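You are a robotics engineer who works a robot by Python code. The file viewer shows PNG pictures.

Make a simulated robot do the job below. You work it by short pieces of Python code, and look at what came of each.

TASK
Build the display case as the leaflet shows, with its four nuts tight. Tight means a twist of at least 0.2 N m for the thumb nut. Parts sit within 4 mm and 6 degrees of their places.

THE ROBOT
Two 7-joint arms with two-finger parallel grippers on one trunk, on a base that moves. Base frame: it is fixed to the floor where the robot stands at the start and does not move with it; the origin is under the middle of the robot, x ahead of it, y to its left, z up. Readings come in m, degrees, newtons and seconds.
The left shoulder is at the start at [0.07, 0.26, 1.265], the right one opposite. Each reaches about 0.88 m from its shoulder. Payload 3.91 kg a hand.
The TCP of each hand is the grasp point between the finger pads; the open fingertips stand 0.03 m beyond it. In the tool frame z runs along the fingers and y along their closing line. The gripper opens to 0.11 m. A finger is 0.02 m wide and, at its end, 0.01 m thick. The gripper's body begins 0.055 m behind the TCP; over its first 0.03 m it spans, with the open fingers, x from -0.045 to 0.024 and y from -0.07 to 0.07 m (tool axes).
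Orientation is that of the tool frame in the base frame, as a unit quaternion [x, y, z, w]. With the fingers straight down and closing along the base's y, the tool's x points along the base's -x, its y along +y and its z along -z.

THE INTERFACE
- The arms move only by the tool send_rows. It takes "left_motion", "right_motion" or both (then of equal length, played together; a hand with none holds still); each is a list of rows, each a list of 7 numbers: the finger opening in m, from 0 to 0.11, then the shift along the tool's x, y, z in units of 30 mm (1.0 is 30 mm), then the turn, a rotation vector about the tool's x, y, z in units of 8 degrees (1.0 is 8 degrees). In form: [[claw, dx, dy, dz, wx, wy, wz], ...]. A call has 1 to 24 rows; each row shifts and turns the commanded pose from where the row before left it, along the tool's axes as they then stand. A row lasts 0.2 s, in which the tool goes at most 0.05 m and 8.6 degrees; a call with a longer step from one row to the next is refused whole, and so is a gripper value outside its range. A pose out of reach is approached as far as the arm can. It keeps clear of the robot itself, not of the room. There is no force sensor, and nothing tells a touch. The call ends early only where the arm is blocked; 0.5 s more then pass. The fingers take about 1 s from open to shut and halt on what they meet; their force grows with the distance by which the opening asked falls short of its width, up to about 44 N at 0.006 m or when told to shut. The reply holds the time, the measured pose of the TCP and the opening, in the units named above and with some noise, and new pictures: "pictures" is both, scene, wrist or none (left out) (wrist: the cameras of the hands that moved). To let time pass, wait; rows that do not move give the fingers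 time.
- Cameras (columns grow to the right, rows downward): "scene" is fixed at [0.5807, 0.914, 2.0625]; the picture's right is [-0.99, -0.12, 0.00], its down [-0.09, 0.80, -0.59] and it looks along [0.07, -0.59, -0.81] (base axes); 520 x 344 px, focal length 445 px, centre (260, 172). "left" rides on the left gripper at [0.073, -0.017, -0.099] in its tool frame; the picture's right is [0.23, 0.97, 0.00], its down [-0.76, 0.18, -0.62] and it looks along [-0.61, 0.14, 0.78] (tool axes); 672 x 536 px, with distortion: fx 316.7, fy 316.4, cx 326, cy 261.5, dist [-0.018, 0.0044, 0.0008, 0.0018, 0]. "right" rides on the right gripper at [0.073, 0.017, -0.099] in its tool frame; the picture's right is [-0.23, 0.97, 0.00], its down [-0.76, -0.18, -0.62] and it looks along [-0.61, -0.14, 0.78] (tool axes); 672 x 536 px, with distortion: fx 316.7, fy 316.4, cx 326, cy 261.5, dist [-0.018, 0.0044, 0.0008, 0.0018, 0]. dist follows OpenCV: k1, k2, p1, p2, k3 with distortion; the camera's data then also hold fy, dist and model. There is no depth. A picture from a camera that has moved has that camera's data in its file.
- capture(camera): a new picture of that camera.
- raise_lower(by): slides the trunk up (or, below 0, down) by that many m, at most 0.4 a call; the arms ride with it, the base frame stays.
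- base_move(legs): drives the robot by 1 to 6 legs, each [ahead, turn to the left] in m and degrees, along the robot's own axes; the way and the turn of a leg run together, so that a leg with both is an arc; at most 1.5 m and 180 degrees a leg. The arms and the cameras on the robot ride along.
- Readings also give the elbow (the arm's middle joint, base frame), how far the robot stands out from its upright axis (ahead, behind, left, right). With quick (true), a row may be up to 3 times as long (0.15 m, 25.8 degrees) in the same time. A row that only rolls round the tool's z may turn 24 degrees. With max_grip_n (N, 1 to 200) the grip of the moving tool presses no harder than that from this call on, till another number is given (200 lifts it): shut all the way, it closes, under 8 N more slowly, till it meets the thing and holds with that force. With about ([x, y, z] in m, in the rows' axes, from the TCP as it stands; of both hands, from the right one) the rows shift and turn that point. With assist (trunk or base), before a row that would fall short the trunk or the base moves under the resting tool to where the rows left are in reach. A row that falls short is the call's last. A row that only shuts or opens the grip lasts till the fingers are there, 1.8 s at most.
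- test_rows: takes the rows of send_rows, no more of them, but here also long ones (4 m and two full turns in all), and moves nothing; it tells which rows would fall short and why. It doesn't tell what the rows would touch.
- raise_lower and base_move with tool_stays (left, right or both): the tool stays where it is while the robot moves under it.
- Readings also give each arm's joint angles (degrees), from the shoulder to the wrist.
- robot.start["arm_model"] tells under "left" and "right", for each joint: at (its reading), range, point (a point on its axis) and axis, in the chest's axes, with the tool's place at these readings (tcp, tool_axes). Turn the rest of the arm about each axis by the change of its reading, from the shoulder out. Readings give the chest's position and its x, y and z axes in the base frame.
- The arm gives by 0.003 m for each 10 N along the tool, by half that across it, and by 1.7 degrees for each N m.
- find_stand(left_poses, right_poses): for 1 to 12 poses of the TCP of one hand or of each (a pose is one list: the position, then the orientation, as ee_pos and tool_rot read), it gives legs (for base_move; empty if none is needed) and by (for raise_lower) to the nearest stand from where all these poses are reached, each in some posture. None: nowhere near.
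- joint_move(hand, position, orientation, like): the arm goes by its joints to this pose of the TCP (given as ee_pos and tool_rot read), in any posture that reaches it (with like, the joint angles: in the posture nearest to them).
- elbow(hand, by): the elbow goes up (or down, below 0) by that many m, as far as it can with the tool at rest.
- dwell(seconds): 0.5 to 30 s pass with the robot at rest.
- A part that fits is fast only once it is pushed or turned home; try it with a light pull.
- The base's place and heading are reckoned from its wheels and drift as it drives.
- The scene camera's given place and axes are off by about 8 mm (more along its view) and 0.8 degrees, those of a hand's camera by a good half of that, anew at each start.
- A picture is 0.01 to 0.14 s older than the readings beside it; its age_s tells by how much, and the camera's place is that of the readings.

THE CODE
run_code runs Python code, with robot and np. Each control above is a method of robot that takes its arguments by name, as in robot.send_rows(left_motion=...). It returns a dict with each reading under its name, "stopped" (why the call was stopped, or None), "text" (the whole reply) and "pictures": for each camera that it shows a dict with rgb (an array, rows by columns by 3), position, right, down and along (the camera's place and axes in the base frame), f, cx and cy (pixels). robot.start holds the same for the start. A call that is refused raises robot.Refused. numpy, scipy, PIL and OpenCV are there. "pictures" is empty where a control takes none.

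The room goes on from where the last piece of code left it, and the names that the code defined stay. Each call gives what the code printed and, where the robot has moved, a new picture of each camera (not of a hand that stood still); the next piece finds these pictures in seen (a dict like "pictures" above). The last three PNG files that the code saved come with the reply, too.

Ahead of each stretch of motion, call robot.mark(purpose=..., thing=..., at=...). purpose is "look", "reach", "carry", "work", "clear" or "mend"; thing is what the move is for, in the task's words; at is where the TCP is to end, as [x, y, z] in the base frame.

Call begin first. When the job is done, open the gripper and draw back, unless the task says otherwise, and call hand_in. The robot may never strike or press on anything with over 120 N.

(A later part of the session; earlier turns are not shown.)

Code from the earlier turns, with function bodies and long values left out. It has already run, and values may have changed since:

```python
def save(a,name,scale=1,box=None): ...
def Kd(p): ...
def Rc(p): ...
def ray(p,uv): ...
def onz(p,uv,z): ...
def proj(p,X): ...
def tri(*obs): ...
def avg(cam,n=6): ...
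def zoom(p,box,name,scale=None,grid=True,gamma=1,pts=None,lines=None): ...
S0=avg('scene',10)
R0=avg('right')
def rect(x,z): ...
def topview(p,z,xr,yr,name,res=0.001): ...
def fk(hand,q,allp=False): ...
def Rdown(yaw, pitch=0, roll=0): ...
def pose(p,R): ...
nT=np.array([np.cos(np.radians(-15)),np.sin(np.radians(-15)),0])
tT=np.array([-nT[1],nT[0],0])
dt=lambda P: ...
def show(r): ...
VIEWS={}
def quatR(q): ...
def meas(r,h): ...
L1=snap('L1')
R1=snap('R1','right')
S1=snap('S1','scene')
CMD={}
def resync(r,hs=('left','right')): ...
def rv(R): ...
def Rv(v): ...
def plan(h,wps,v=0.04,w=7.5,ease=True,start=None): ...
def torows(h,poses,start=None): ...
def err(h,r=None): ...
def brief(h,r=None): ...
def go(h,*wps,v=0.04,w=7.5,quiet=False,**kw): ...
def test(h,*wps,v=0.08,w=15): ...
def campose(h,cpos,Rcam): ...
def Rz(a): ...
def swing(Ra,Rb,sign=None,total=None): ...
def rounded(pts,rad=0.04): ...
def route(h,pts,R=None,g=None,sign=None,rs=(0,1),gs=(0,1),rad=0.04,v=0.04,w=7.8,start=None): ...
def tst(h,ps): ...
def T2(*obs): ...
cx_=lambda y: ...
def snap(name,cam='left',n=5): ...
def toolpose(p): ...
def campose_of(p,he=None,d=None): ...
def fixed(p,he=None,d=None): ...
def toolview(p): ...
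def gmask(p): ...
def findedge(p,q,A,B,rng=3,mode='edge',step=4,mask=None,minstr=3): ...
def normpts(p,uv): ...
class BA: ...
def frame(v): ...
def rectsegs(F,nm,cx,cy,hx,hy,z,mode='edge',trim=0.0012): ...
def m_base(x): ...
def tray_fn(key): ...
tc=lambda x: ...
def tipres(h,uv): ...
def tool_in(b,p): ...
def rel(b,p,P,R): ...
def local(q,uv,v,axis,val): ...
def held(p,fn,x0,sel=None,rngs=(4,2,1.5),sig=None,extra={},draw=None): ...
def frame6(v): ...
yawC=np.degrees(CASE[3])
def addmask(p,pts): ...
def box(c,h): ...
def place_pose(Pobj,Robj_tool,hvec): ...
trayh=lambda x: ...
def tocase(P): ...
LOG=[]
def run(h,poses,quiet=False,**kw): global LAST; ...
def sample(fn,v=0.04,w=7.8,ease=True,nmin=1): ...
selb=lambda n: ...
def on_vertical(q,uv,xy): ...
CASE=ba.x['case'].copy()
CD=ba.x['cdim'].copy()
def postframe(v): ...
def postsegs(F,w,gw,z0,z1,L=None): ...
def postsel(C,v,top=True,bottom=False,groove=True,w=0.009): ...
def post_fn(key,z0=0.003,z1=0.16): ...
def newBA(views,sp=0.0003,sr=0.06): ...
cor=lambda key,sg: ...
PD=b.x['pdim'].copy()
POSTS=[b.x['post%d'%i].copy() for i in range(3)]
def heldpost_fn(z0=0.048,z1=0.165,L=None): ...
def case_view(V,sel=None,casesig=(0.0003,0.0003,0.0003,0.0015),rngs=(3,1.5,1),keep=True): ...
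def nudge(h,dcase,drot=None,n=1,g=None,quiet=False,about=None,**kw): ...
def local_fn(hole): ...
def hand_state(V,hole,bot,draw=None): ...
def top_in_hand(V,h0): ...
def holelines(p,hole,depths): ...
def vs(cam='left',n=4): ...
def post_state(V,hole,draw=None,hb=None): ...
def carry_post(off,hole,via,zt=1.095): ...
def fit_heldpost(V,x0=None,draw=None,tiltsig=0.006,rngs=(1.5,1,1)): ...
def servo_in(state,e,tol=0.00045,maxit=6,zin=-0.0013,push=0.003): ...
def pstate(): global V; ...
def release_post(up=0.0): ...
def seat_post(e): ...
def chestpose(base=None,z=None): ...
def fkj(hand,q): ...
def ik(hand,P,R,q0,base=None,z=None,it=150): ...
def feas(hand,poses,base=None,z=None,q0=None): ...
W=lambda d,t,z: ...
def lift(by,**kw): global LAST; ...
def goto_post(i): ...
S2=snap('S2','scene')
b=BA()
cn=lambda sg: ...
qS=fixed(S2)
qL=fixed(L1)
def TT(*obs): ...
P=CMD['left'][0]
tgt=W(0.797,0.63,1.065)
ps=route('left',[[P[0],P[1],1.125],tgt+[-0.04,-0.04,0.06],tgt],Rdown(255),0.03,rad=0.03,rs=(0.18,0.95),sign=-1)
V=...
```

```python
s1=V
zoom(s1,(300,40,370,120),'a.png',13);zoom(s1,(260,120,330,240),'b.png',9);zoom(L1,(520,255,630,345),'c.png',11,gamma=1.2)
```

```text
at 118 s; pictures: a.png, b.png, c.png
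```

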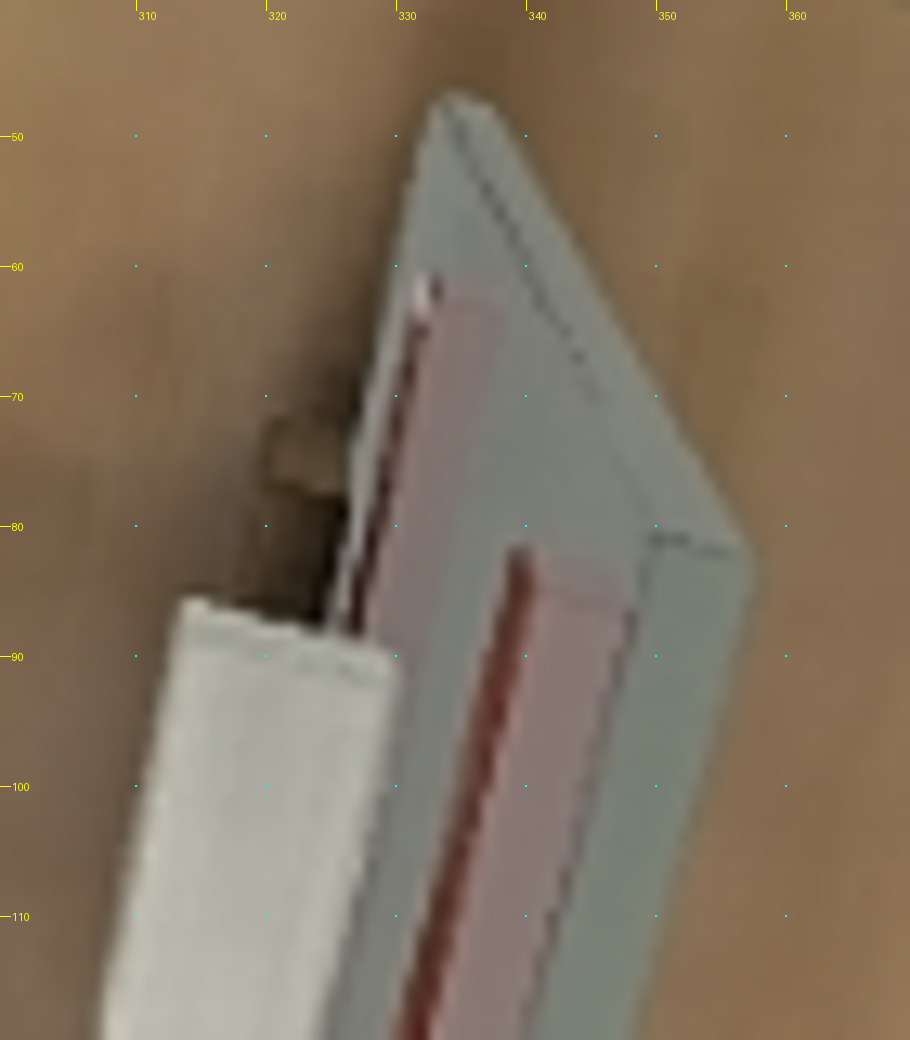

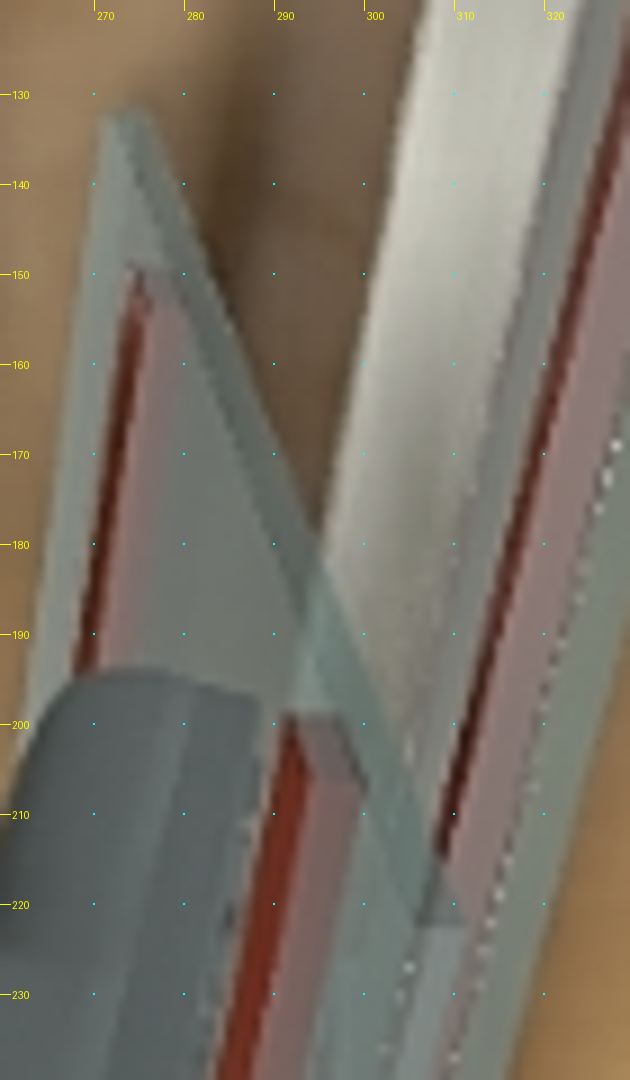

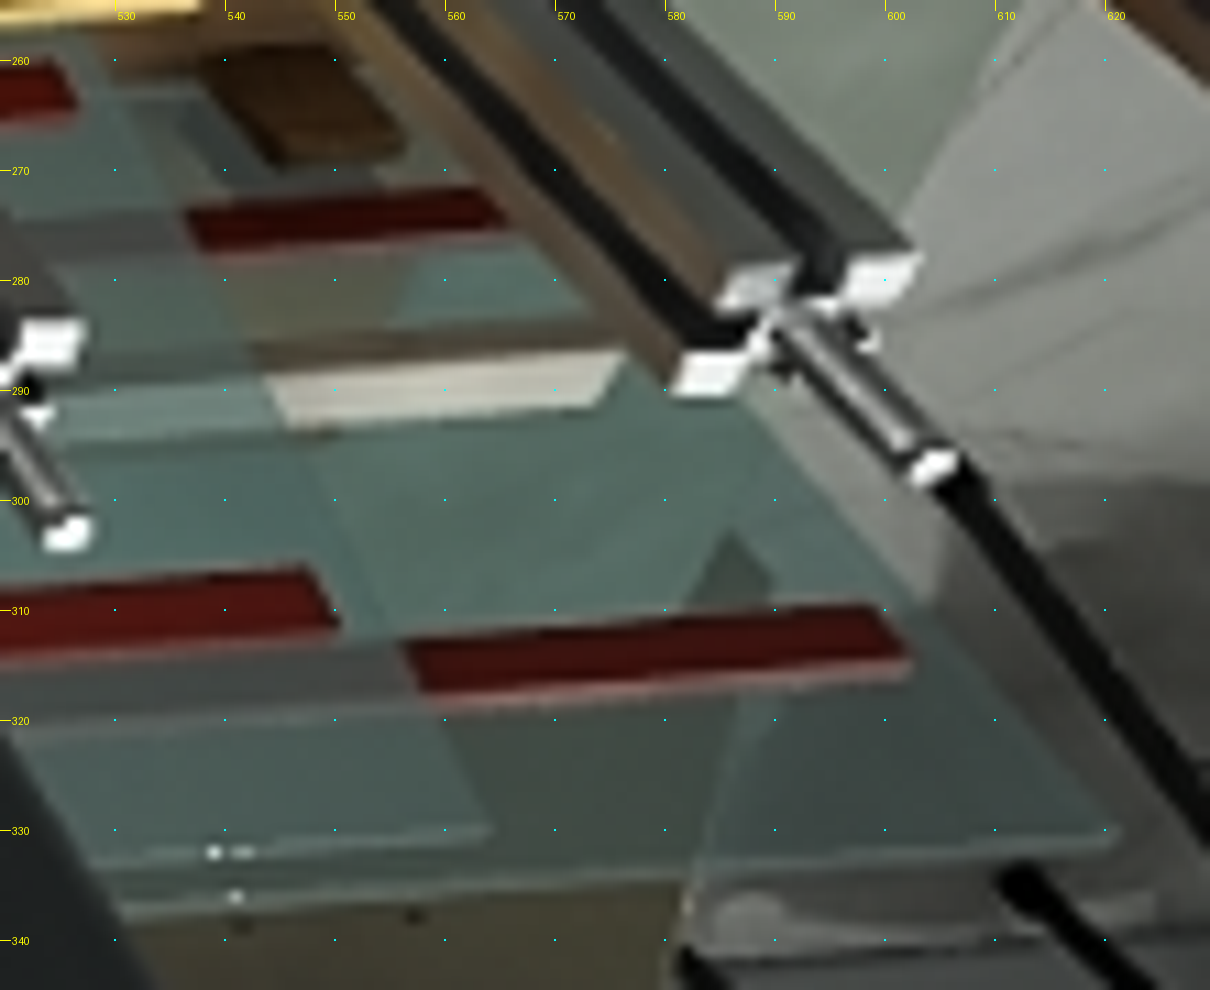

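```python
q_=fixed(s1)
print('side top front/back');sa=TT((q_,(349.7,80.5)),(qL,(621.7,329.5)));sb=TT((q_,(357.7,82.3)),(qL,(620.8,331.7)))
print('bottom',dt(onz(q_,[(333.3,46.3),(337.5,47.5)],0.8455)))
print('ledge');TT((q_,(313,87.5)),(qL,(576.5,286.3)));TT((q_,(329.5,92)),(qL,(573.3,291.5)))
print('stripe');TT((q_,(340.3,84.3)),(qL,(602.5,314.3)))
print('front pane top');fa=TT((q_,(305.5,222)),(qL,(564.3,329.3)));print(dt(onz(q_,[(272,131),(275.5,131.5)],0.8455)))
zs=sa[2];print('top edge line',dt(onz(q_,[(357.7,82.3),(348.3,120),(329.3,190),(316,238)],zs)))
print('right pane far corner',dt(onz(qL,[(399.7,347.3)],zs)),'front pane right corner',dt(onz(qL,[(398.7,342)],fa[2])))
print('post holder 4 top',dt(onz(q_,[(133.5,30.3),(178.5,85.3)],0.866)),dt(POSTS[3][:3]))
zoom(s1,(355,130,405,185),'a.png',16);zoom(s1,(315,255,360,300),'b.png',16)
```

```text
side top front/back
d,t,z [0.7972 0.6827 1.0042] [-1.6 -2.7 -0.8  0.6]
d,t,z [0.8008 0.6828 1.005 ] [-1.2 -2.1 -0.6  0.5]
bottom [[0.7936 0.6818 0.8455]
 [0.7972 0.6818 0.8455]]
ledge
d,t,z [0.7828 0.6623 0.9251] [-0.7 -1.1 -0.5  0.3]
d,t,z [0.7943 0.6619 0.9248] [-0.4 -0.6 -0.2  0.2]
stripe
d,t,z [0.7962 0.6756 0.9746] [-0.8 -1.3 -0.4  0.3]
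front pane top
d,t,z [0.7929 0.6047 0.9995] [-0.8 -1.2 -0.4  0.5]
[[0.753  0.6023 0.8455]
 [0.7563 0.6026 0.8455]]
top edge line [[0.8017 0.682  1.0042]
 [0.802  0.666  1.0042]
 [0.8018 0.6295 1.0042]
 [0.8014 0.5974 1.0042]]
right pane far corner [[0.7994 0.3663 1.0042]] front pane right corner [[0.7927 0.3654 0.9995]]
post holder 4 top [[0.6425 0.6591 0.866 ]
 [0.6743 0.628  0.866 ]] [[0.6583 0.6447 1.0415]]
at 118 s; pictures: a.png, b.png
```

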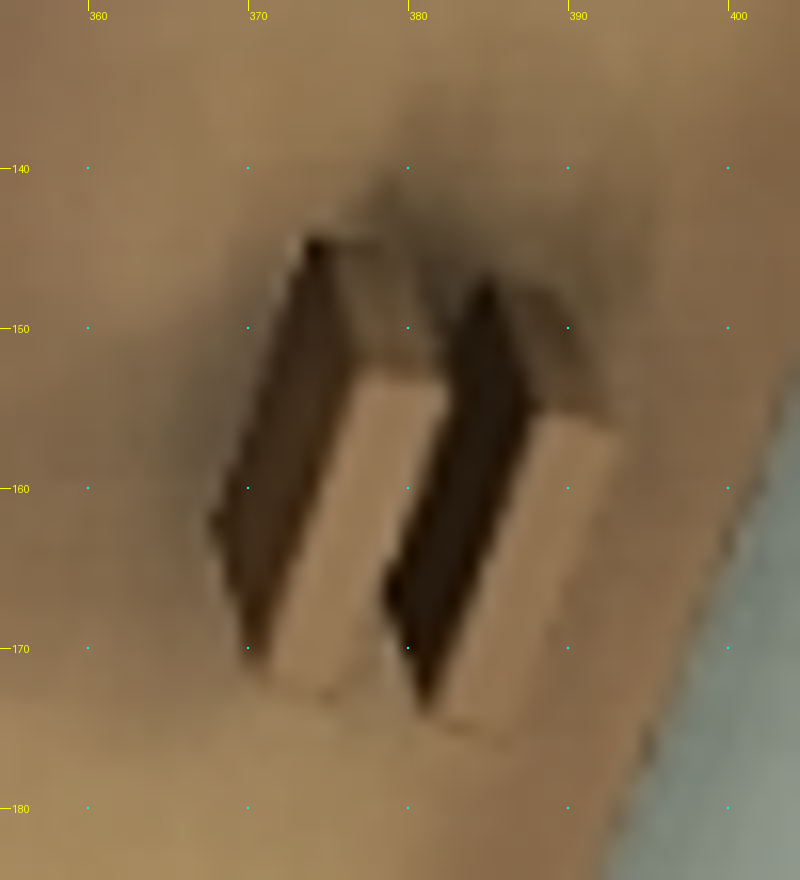

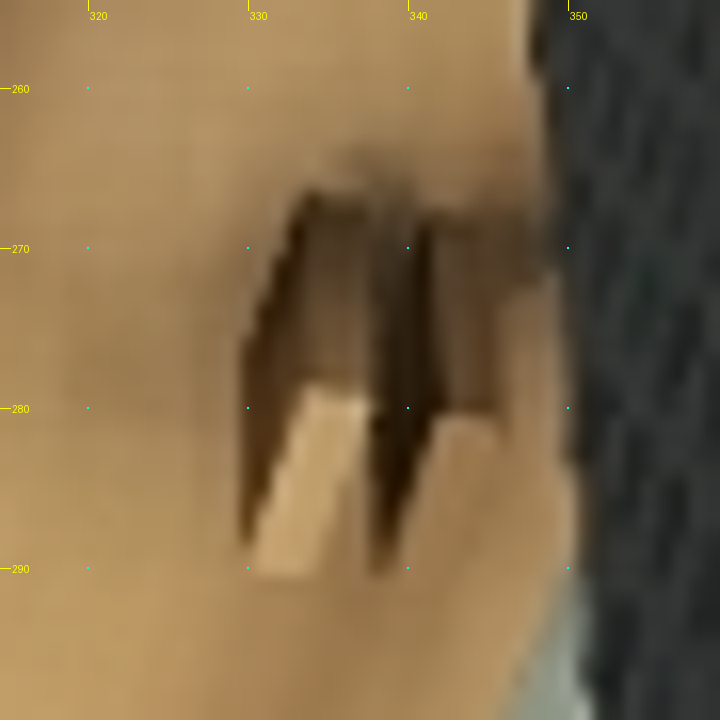

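```python
print('slot',dt(onz(q_,[(373.7,144.3),(384.7,146.8),(333.5,266.3)],0.8455)))
Xb=onz(q_,(373.7,144.3),0.8455);zb=on_vertical(q_,(376.8,152.7),Xb)[2];print(zb)
print(dt(onz(q_,[(382.7,153.8),(388,155),(376.5,172.5),(381.7,174.3),(337.5,279.5),(341.7,280.3),(334,290.3)],zb)))
lean=np.radians(1.4);Rs=Rv(tT*lean)@Rdown(255);print(-Rs[:,2]@nT)
Pd=W(0.7997,0.633,1.007)
Pg,Rq=Pd+np.array([0.0002,0.0017,0.001]),Rs
ps=route('left',[Pg],Rq,0.022,v=0.025)
ps2=route('left',[Pg+W(0.0003,0.01,0.012),Pg+W(0.0005,0.058,0.016),Pg+W(0.001,0.06,0.06),Pg+W(-0.005,0.05,0.175)],start=ps[-1],rad=0.012,v=0.03)
tst('left',ps+ps2)
```

```text
slot [[0.8521 0.6125 0.8455]
 [0.8634 0.6127 0.8455]
 [0.8517 0.4524 0.8455]]
0.8690385504814102
[[0.8578 0.6129 0.869 ]
 [0.863  0.6129 0.869 ]
 [0.8581 0.5942 0.869 ]
 [0.8636 0.5937 0.869 ]
 [0.8565 0.4518 0.869 ]
 [0.8618 0.4517 0.869 ]
 [0.8568 0.433  0.869 ]]
0.024432178152653153
15 every row is in reach
at 118 s; pictures: scene
```

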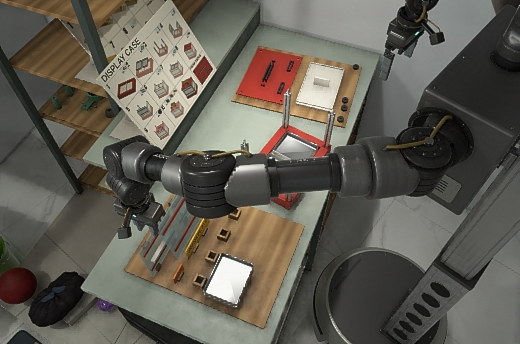

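```python
run('left',ps);V=snap('s2')
PA_S,PH,PT=0.07425,0.16,0.002
def panesegs(F,a,ledge=0,H=PH,th=PT):
    """local = tool-like axes: origin top centre, x along the pane, y across, z down"""
    S=[]
    for s_,n in((1,'+'),(-1,'-')):
        S.append(('top'+n,F([-a+.002,s_*th,0]),F([a-.002,s_*th,0]),'edge'))
        S.append(('bot'+n,F([-a+.002,s_*th,H]),F([a-.002,s_*th,H]),'edge'))
        S.append(('end'+n,F([a,s_*th,.003]),F([a,s_*th,H-.003]),'edge'))
    S.append(('tend',F([a,-th*.6,0]),F([a,th*.6,0]),'edge'));S.append(('bend',F([a,-th*.6,H]),F([a,th*.6,H]),'edge'))
    if ledge:
        S.append(('lout',F([-0.05,ledge*0.014,0.08]),F([0.052,ledge*0.014,0.08]),'edge'))
        S.append(('lin',F([-0.05,ledge*th,0.08]),F([0.052,ledge*th,0.08]),'edge'))
    return S
def drawtool(V,S,box_,name,scale=None,gamma=1):
    q=toolview(V);L=[]
    for s_ in S:
        X=np.linspace(s_[1],s_[2],30);ok=((X-q['position'])@q['along'])>0.03
        if ok.sum()>1: L.append(proj(q,X[ok]))
    zoom(V,box_,name,scale,lines=L,gamma=gamma)
drawtool(V,panesegs(frame6([-0.025,0,0.002,0,0,0]),PA_S,-1),(270,40,420,330),'a.png')
```

```text
left t 119.6 pos [0.9361, 0.4037, 1.0086] err mm [-0.4 -2.5  0.6] deg [-0.12 -0.16  0.05] grip 0.0216 q [84.1, 48.4, -121.4, 45.3, -61.4, 21.8, 23.2] chest z 1.4109 
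    cam-cmd [-0.6 -2.1 -0.3] [-0.06  0.    0.14]
s2 cam-cmd [-0.8 -2.  -0.4] [-0.06  0.    0.14]
at 120 s; pictures: scene, left, a.png
```

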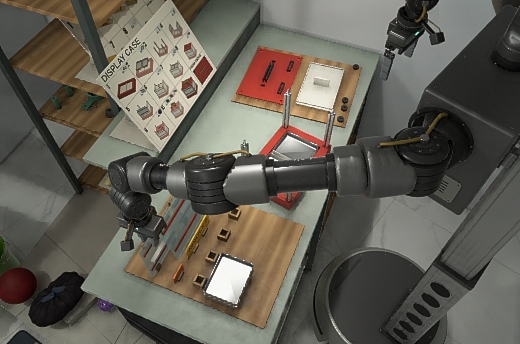

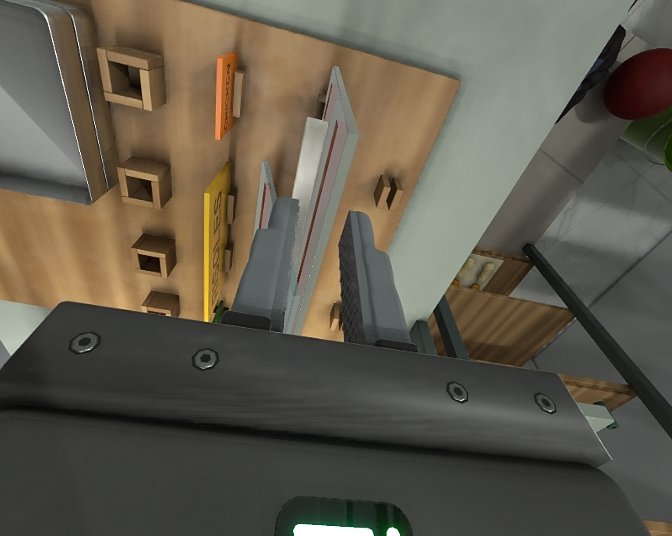

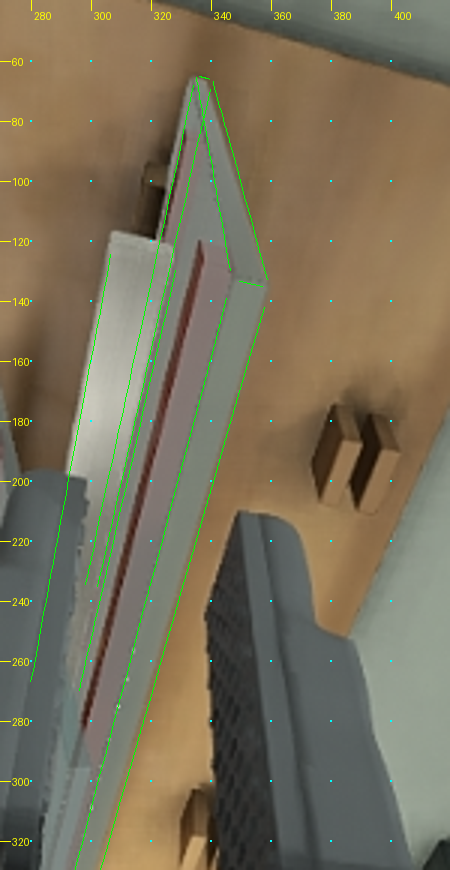

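```python
P,R,g=CMD['left'];run('left',[(P,R,0.0)]*2)
robot.mark(purpose='carry',thing='side pane',at=list(map(float,frame(CASE)([-0.025,-0.125,0.163]))))
ps2=route('left',[P+W(0.0003,0.008,0.012),P+W(0.0005,0.06,0.016),P+W(0.001,0.062,0.06)],rad=0.012,v=0.022)
run('left',ps2);V=snap('s3');S3=snap('S3','scene')
drawtool(V,panesegs(frame6([-0.025,0,0.002,0,0,0]),PA_S,-1),(270,40,420,330),'a.png');zoom(S3,(100,150,250,300),'b.png')
```

```text
left t 121.1 pos [0.9359, 0.4039, 1.0084] err mm [-0.6 -2.3  0.4] deg [ 0.01  0.23 -0.11] grip 0.0033 q [84.0, 47.9, -121.8, 44.5, -61.6, 22.5, 22.8] chest z 1.4109 
    cam-cmd [-0.3 -1.7 -1.2] [0.06 0.31 0.  ]
left t 123.3 pos [0.9544, 0.4624, 1.0685] err mm [ 0.9 -3.4  0.5] deg [-0.12 -0.16  0.05] grip 0.0033 q [90.8, 50.7, -127.0, 38.5, -67.1, 28.3, 13.0] chest z 1.4109 
    cam-cmd [-0.4 -4.4 -1.7] [ 0.06 -0.06  0.12]
s3 cam-cmd [-0.6 -4.5 -1.6] [ 0.06 -0.06  0.12]
at 123 s; pictures: scene, left, a.png, b.png
```

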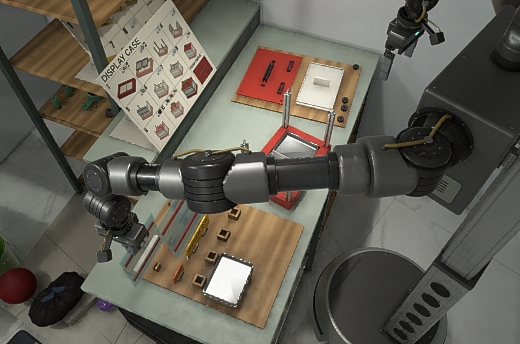

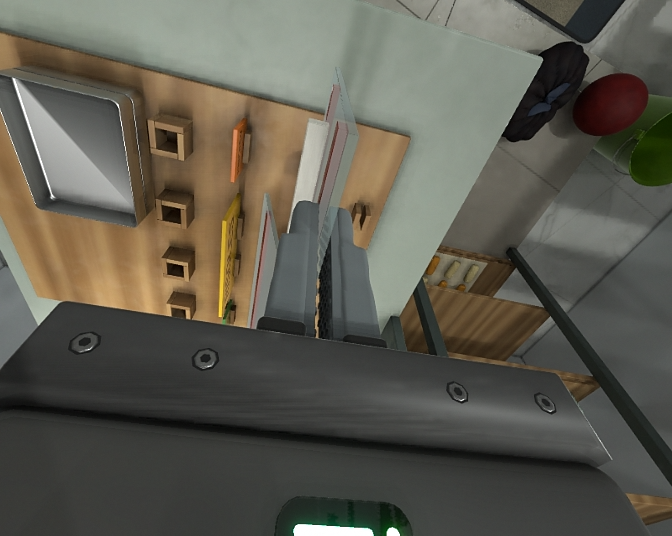

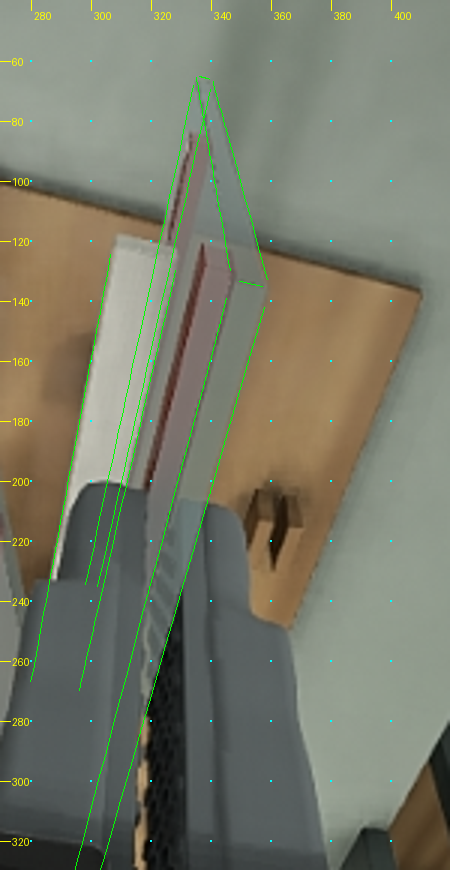

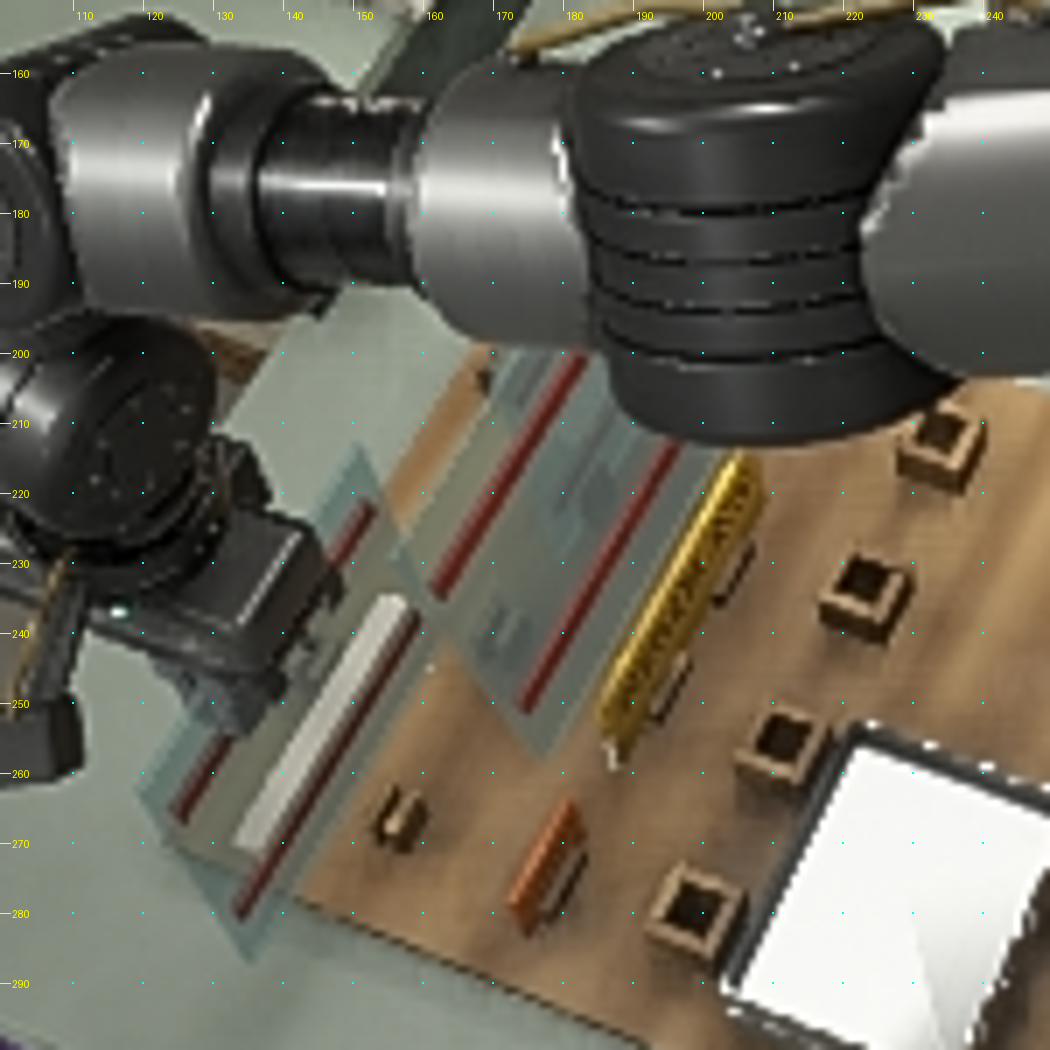

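```python
def fit_heldpane(V,h0,a,ledge,sel,draw=None,rngs=(3,1.5,1),sig=(.002,.0005,.002,.02,.01,.01),name='a.png'):
    q=toolview(V);q['cam']='scene';q['name']='tool';q['mask']=gmask(V)
    b=BA();b.par('h',h0,sig);b.view(q,1e-6,1e-4)
    f=lambda x:panesegs(frame6(x['h']),a,ledge)+[('lend',frame6(x['h'])([0.054,ledge*0.003,0.086]),frame6(x['h'])([0.054,ledge*0.013,0.086]),'edge')]
    b.add(q,f,sel);b.fit(rngs);h=b.x['h'];F=frame6(h)
    print('held pane',(h*1000).round(2),'+-',(b.sd['h']*1000).round(2),'corners',(F([[a,0,PH],[-a,0,PH]])*1000).round(2).tolist(),[(len(d),round(float(np.sqrt(np.mean(d**2))),2)) for d in b.res(b.x,True)])
    if draw: b.draw(q,draw,name)
    return h
V=snap('s3',n=16)
hp=fit_heldpane(V,[-0.025,0.0002,0.002,-0.008,0,0],PA_S,-1,['top+','end+','bot-','lout','lin','lend','tend'],draw=(295,55,375,215))
hp2=fit_heldpane(VIEWS['s2'],[-0.025,0.0002,0.002,0,0,0],PA_S,-1,['top+','end+','bot-','lout','lin','lend','tend'],draw=(295,55,375,215),name='b.png')
P=CMD['left'][0];Rp=Rdown(yawC+180)
Ph=frame(CASE)([0.025,-0.125,0.161+0.162+0.028])
ps=route('left',[P+W(-0.002,0,0.125),W(0.70,0.58,1.25),Ph+[0.03,0.08,0.02],Ph+[0,0,0.018],Ph],Rp,rad=0.04,v=0.033,w=6.5,rs=(0.16,0.9))
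tst('left',ps)
```

```text
s3 cam-cmd [-0.6 -4.5 -1.6] [ 0.06 -0.06  0.12]
held pane [-25.23  -0.39   2.53  -8.25   5.29   2.59] +- [0.4  0.23 1.47 1.78 1.7  4.15] corners [[49.86, 1.12, 162.12], [-98.64, 0.74, 162.91]] [(45, 0.33)]
held pane [-25.38  -0.16   4.52   9.57   5.46   2.39] +- [0.32 0.19 1.18 1.76 1.76 2.75] corners [[49.75, -1.51, 164.1], [-98.75, -1.87, 164.91]] [(71, 0.3)]
24 every row is in reach
at 123 s; pictures: scene, a.png, b.png
```

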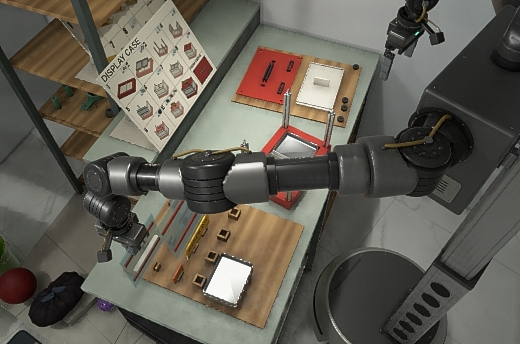

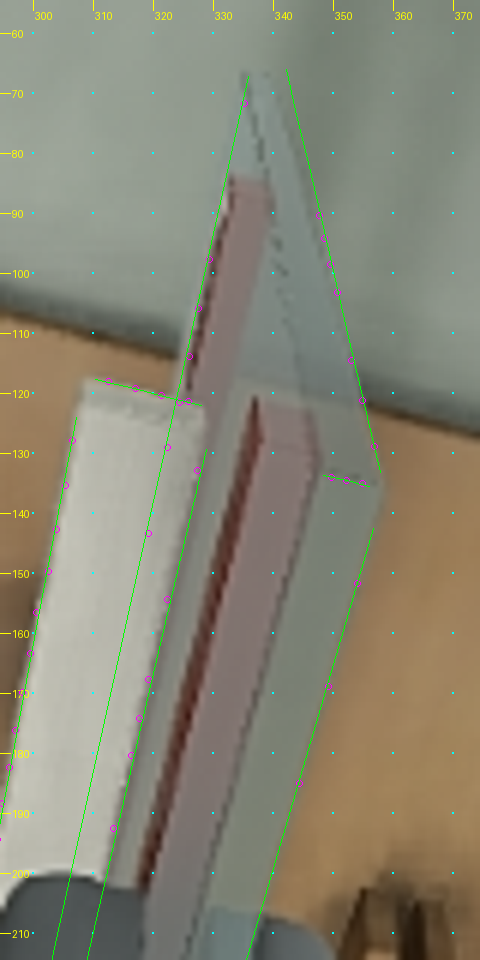

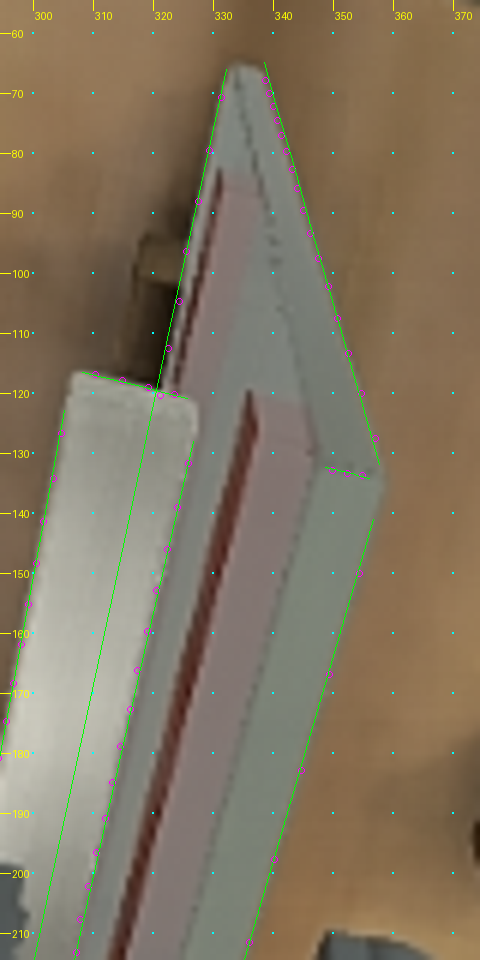

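```python
run('left',ps);V=snap('s4',n=10);R3=snap('R3','right',10)
zoom(V,(250,0,430,220),'a.png',5);zoom(R3,(360,120,480,320),'b.png',5)
```

```text
left t 130.6 pos [0.5649, -0.1147, 1.232] err mm [-1.  -3.5 -2.2] deg [-0.   -0.   -0.21] grip 0.0002 q [115.3, -8.0, -115.5, 79.9, -65.4, 29.6, 7.7] chest z 1.4114 
    cam-cmd [-3.1 -3.7 -2.8] [-0.04 -0.07 -0.15]
s4 cam-cmd [-3.3 -3.8 -2.7] [-0.04 -0.07 -0.15]
R3 cam-cmd [-0.9 -1.7  0.5] [0.08 0.06 0.03]
at 131 s; pictures: scene, left, a.png, b.png
```

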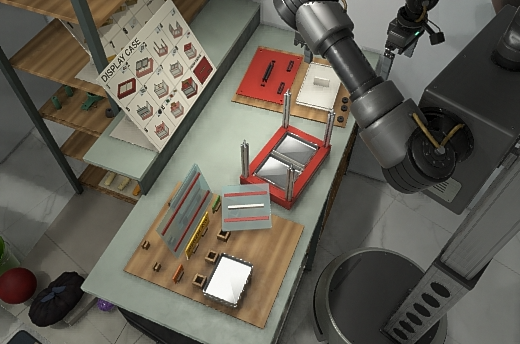

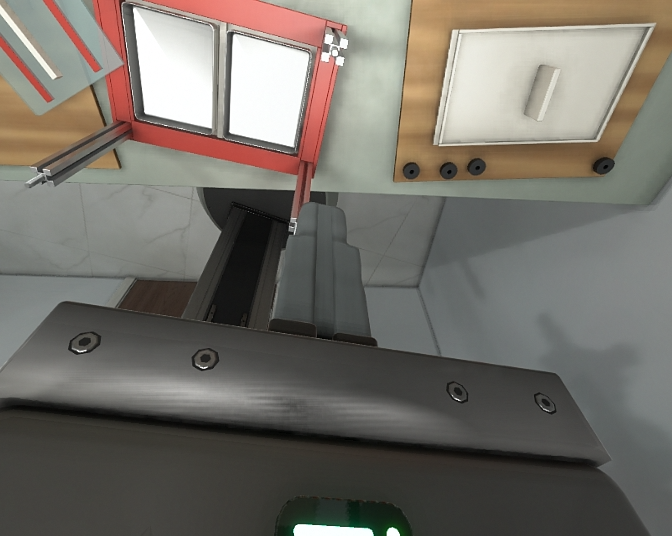

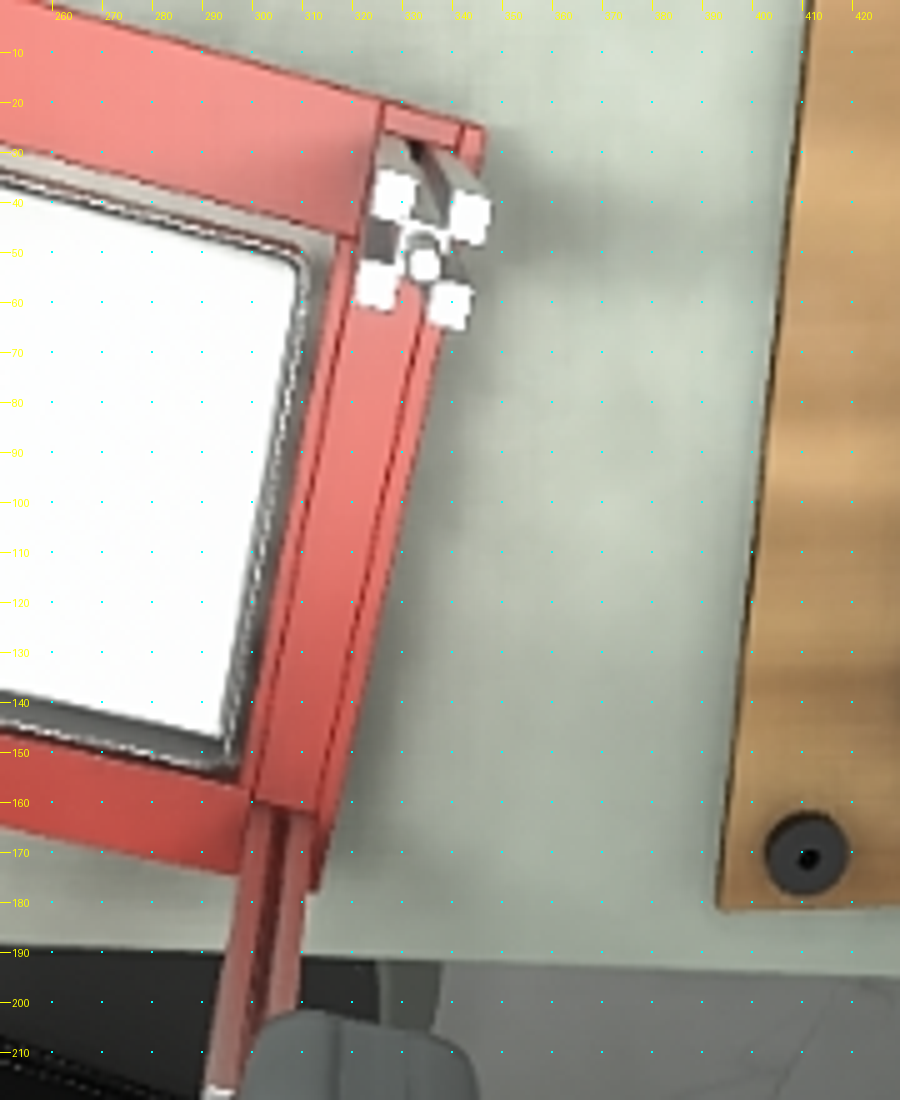

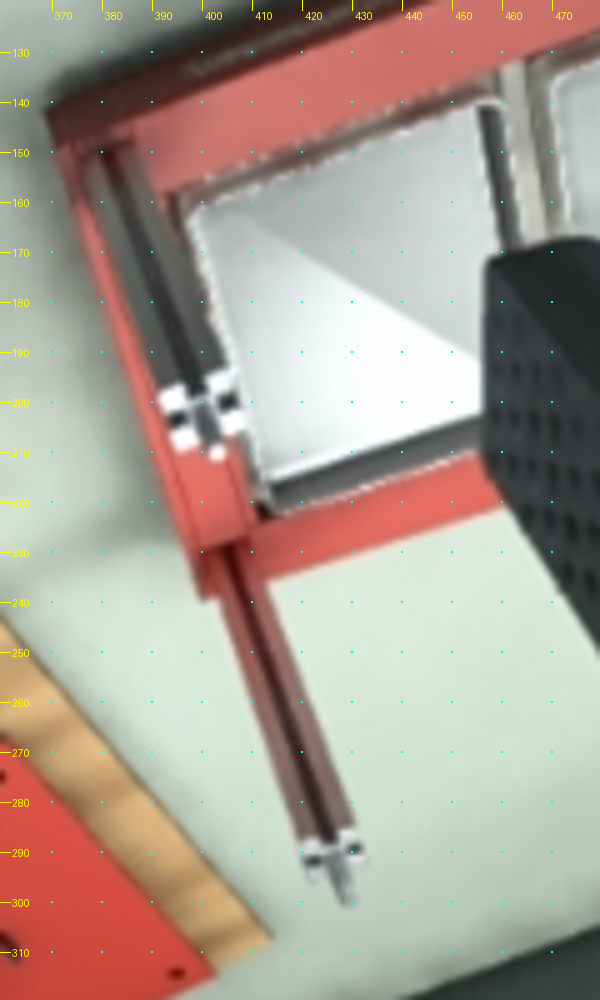

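```python
S4=snap('S4','scene',16);S4['d']=S0['d'];s4=V
zoom(S4,(200,160,310,250),'a.png',11);zoom(s4,(0,0,150,190),'b.png',6);zoom(R3,(520,30,672,260),'c.png',5)
print(LOG[-1]['t'],LOG[-2]['t'],len(LOG[-1]['poses']),LOG[-1]['grip'],LOG[-2]['grip'])
```

```text
130.6 128.7 4 0.0002 0.0002
at 131 s; pictures: a.png, b.png, c.png
```

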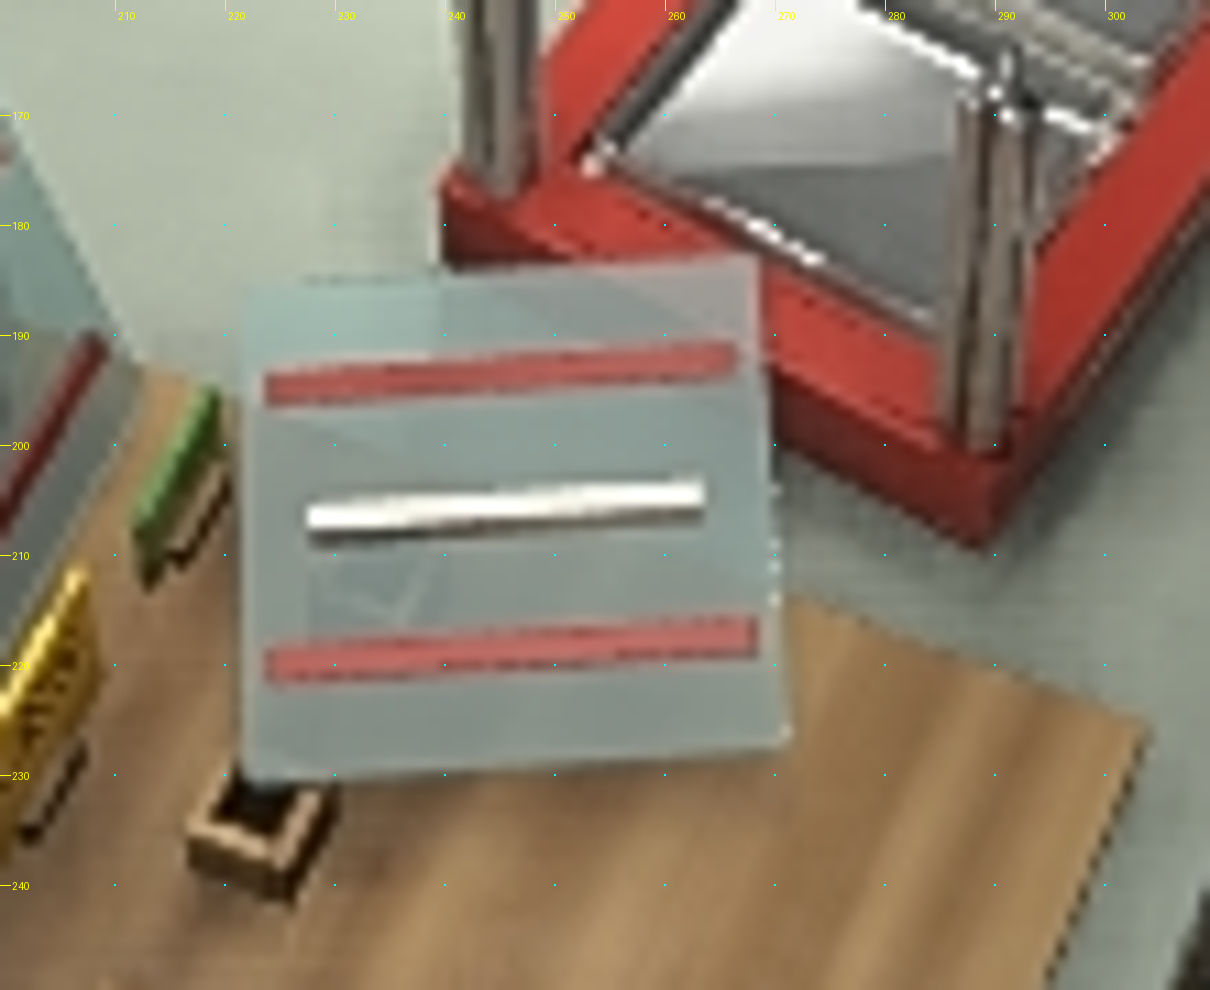

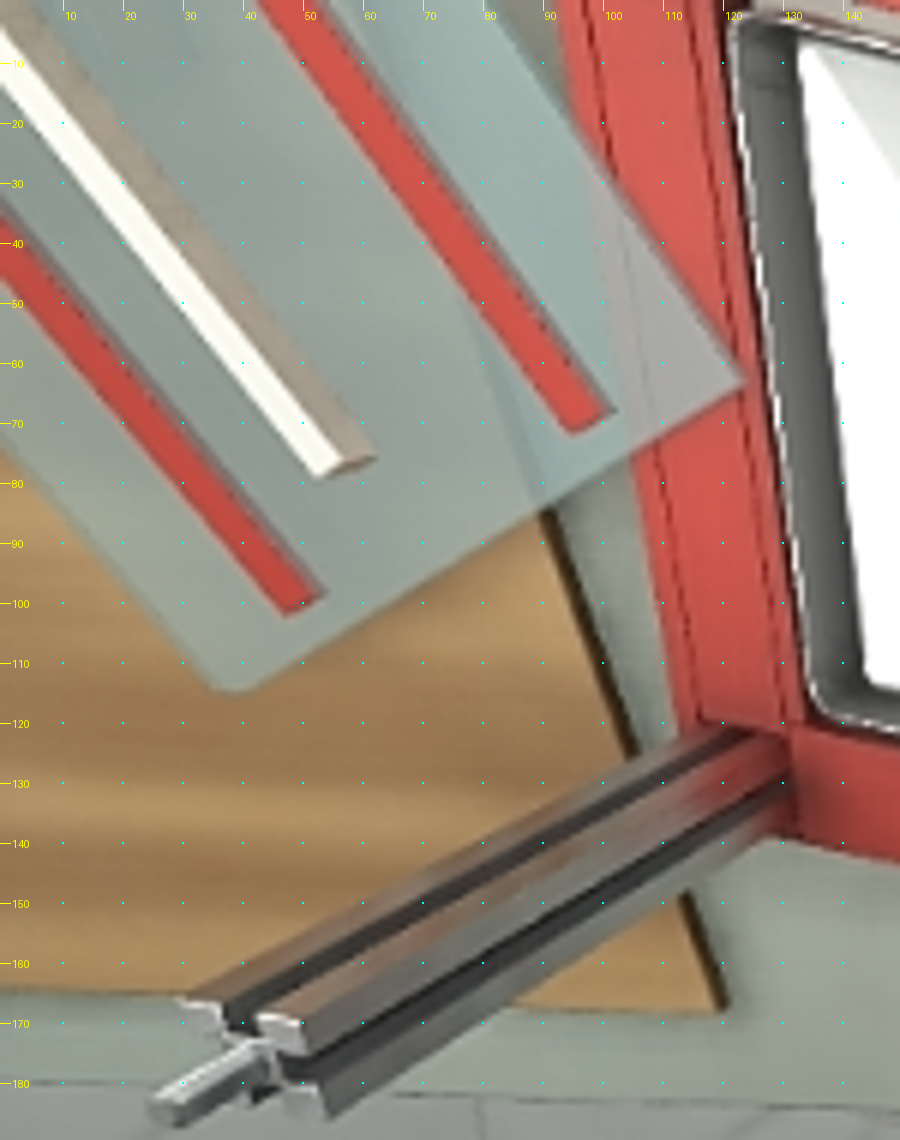

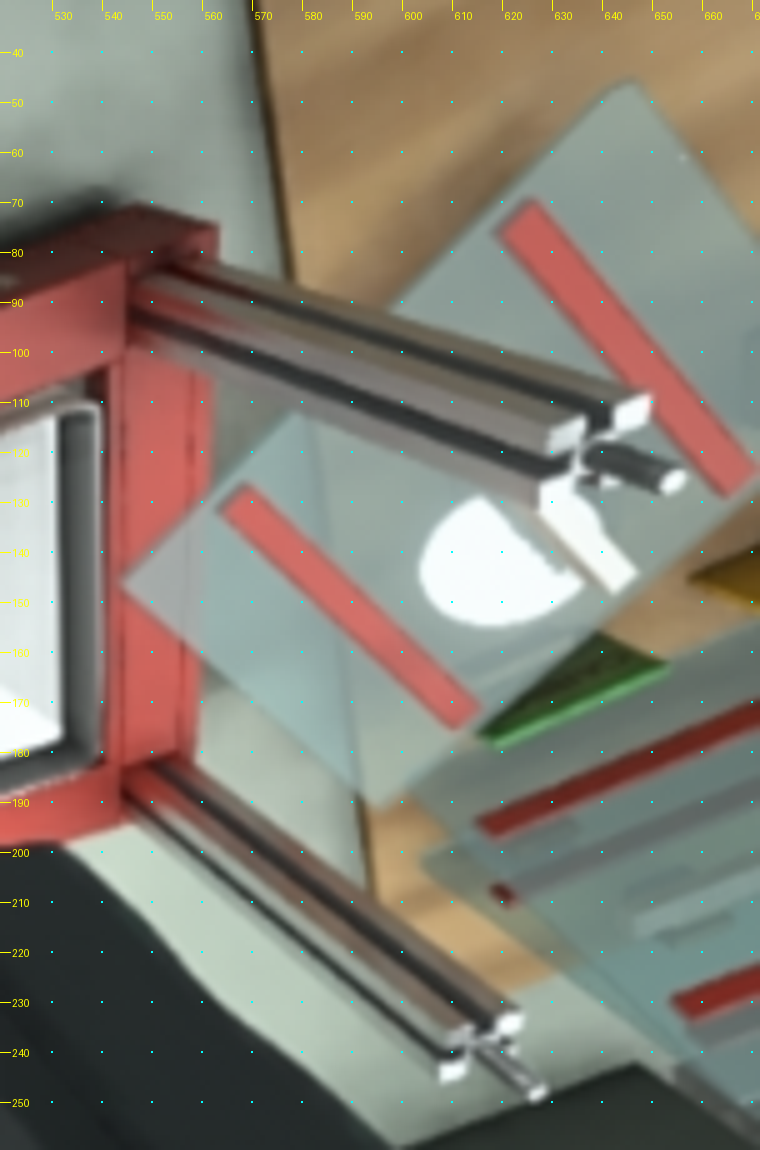

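```python
zoom(R3,(170,215,240,275),'b.png',14);zoom(R3,(440,155,500,230),'c.png',12)
b=BA();b.par('case',CASE,[.0005,.0005,.0001,.003]);b.par('cdim',CD,1e-6);b.par('he_right',np.zeros(6),[0.004]*3+[np.radians(.5)]*3);b.par('tip',[0.0094,0.0294],[1e-4,3e-4])
b.view(R0,0.002,0.25);b.par('v_S4',S0['d'],[.0003]*3+[.0003]*3)
R2m=dict(R3)
cnr=lambda sg:(lambda x:frame(x['case'])([[a*x['cdim'][0],b_*x['cdim'][1],0] for a,b_ in sg]))
b.addpt(R1,cnr([(-1,-1),(-1,1),(1,-1),(1,1)]),[(384.3,190),(649.5,98),(417,294.5),(622.5,240)],1.5)
b.addpt(R3,cnr([(-1,-1),(1,-1)]),[(371,149),(399.7,239.5)],1.5)
b.solve();b.pts=[]
for p in(R0,R1): b.add(p,m_base,lambda n:n[0] in 'ohp')
b.add(R3,m_base,lambda n:n[0] in 'o');b.add(s4,m_base,lambda n:n[0] in 'o' or n=='px-')
b.fit((3,2,1.5));b.report();b.draw(R3,(350,60,600,260),'a.png')
```

```text
case [ 597.41   12.18  883.21 -445.86] +- [0.45 0.45 0.1  2.09]
cdim [ 94.71 139.67  79.87 124.87   9.4   67.32 111.05  14.55] +- [0. 0. 0. 0. 0. 0. 0. 0.]
he_right [-3.52  0.17  9.54  3.36 -0.23 -1.27] +- [1.05 1.18 0.95 2.13 2.15 2.7 ]
tip [ 9.4 29.4] +- [0.1 0.3]
v_R0 [ 2.44 -0.44  0.03  1.77 -1.28  3.12] +- [0.94 1.04 1.45 2.69 2.93 2.38]
v_S4 [ 0.06 -6.09 -3.98  9.6   5.54  4.22] +- [0.3 0.3 0.3 0.3 0.3 0.3]
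v_R1 [-0.32  0.05 -0.21 -0.45  1.21 -0.32] +- [0.6  0.61 0.62 1.65 1.64 1.67]
v_R3 [ 0.2   0.11 -0.08  0.02 -0.69 -0.35] +- [0.62 0.64 0.63 1.69 1.67 1.76]
v_s4 [-0.21  0.14  0.43  1.27  0.46 -0.47] +- [0.56 0.56 0.52 1.44 1.57 1.8 ]
[('R0', 129, 0.22), ('R1', 191, 0.18), ('R3', 68, 0.21), ('s4', 78, 0.4)]
at 131 s; pictures: b.png, c.png, a.png
```

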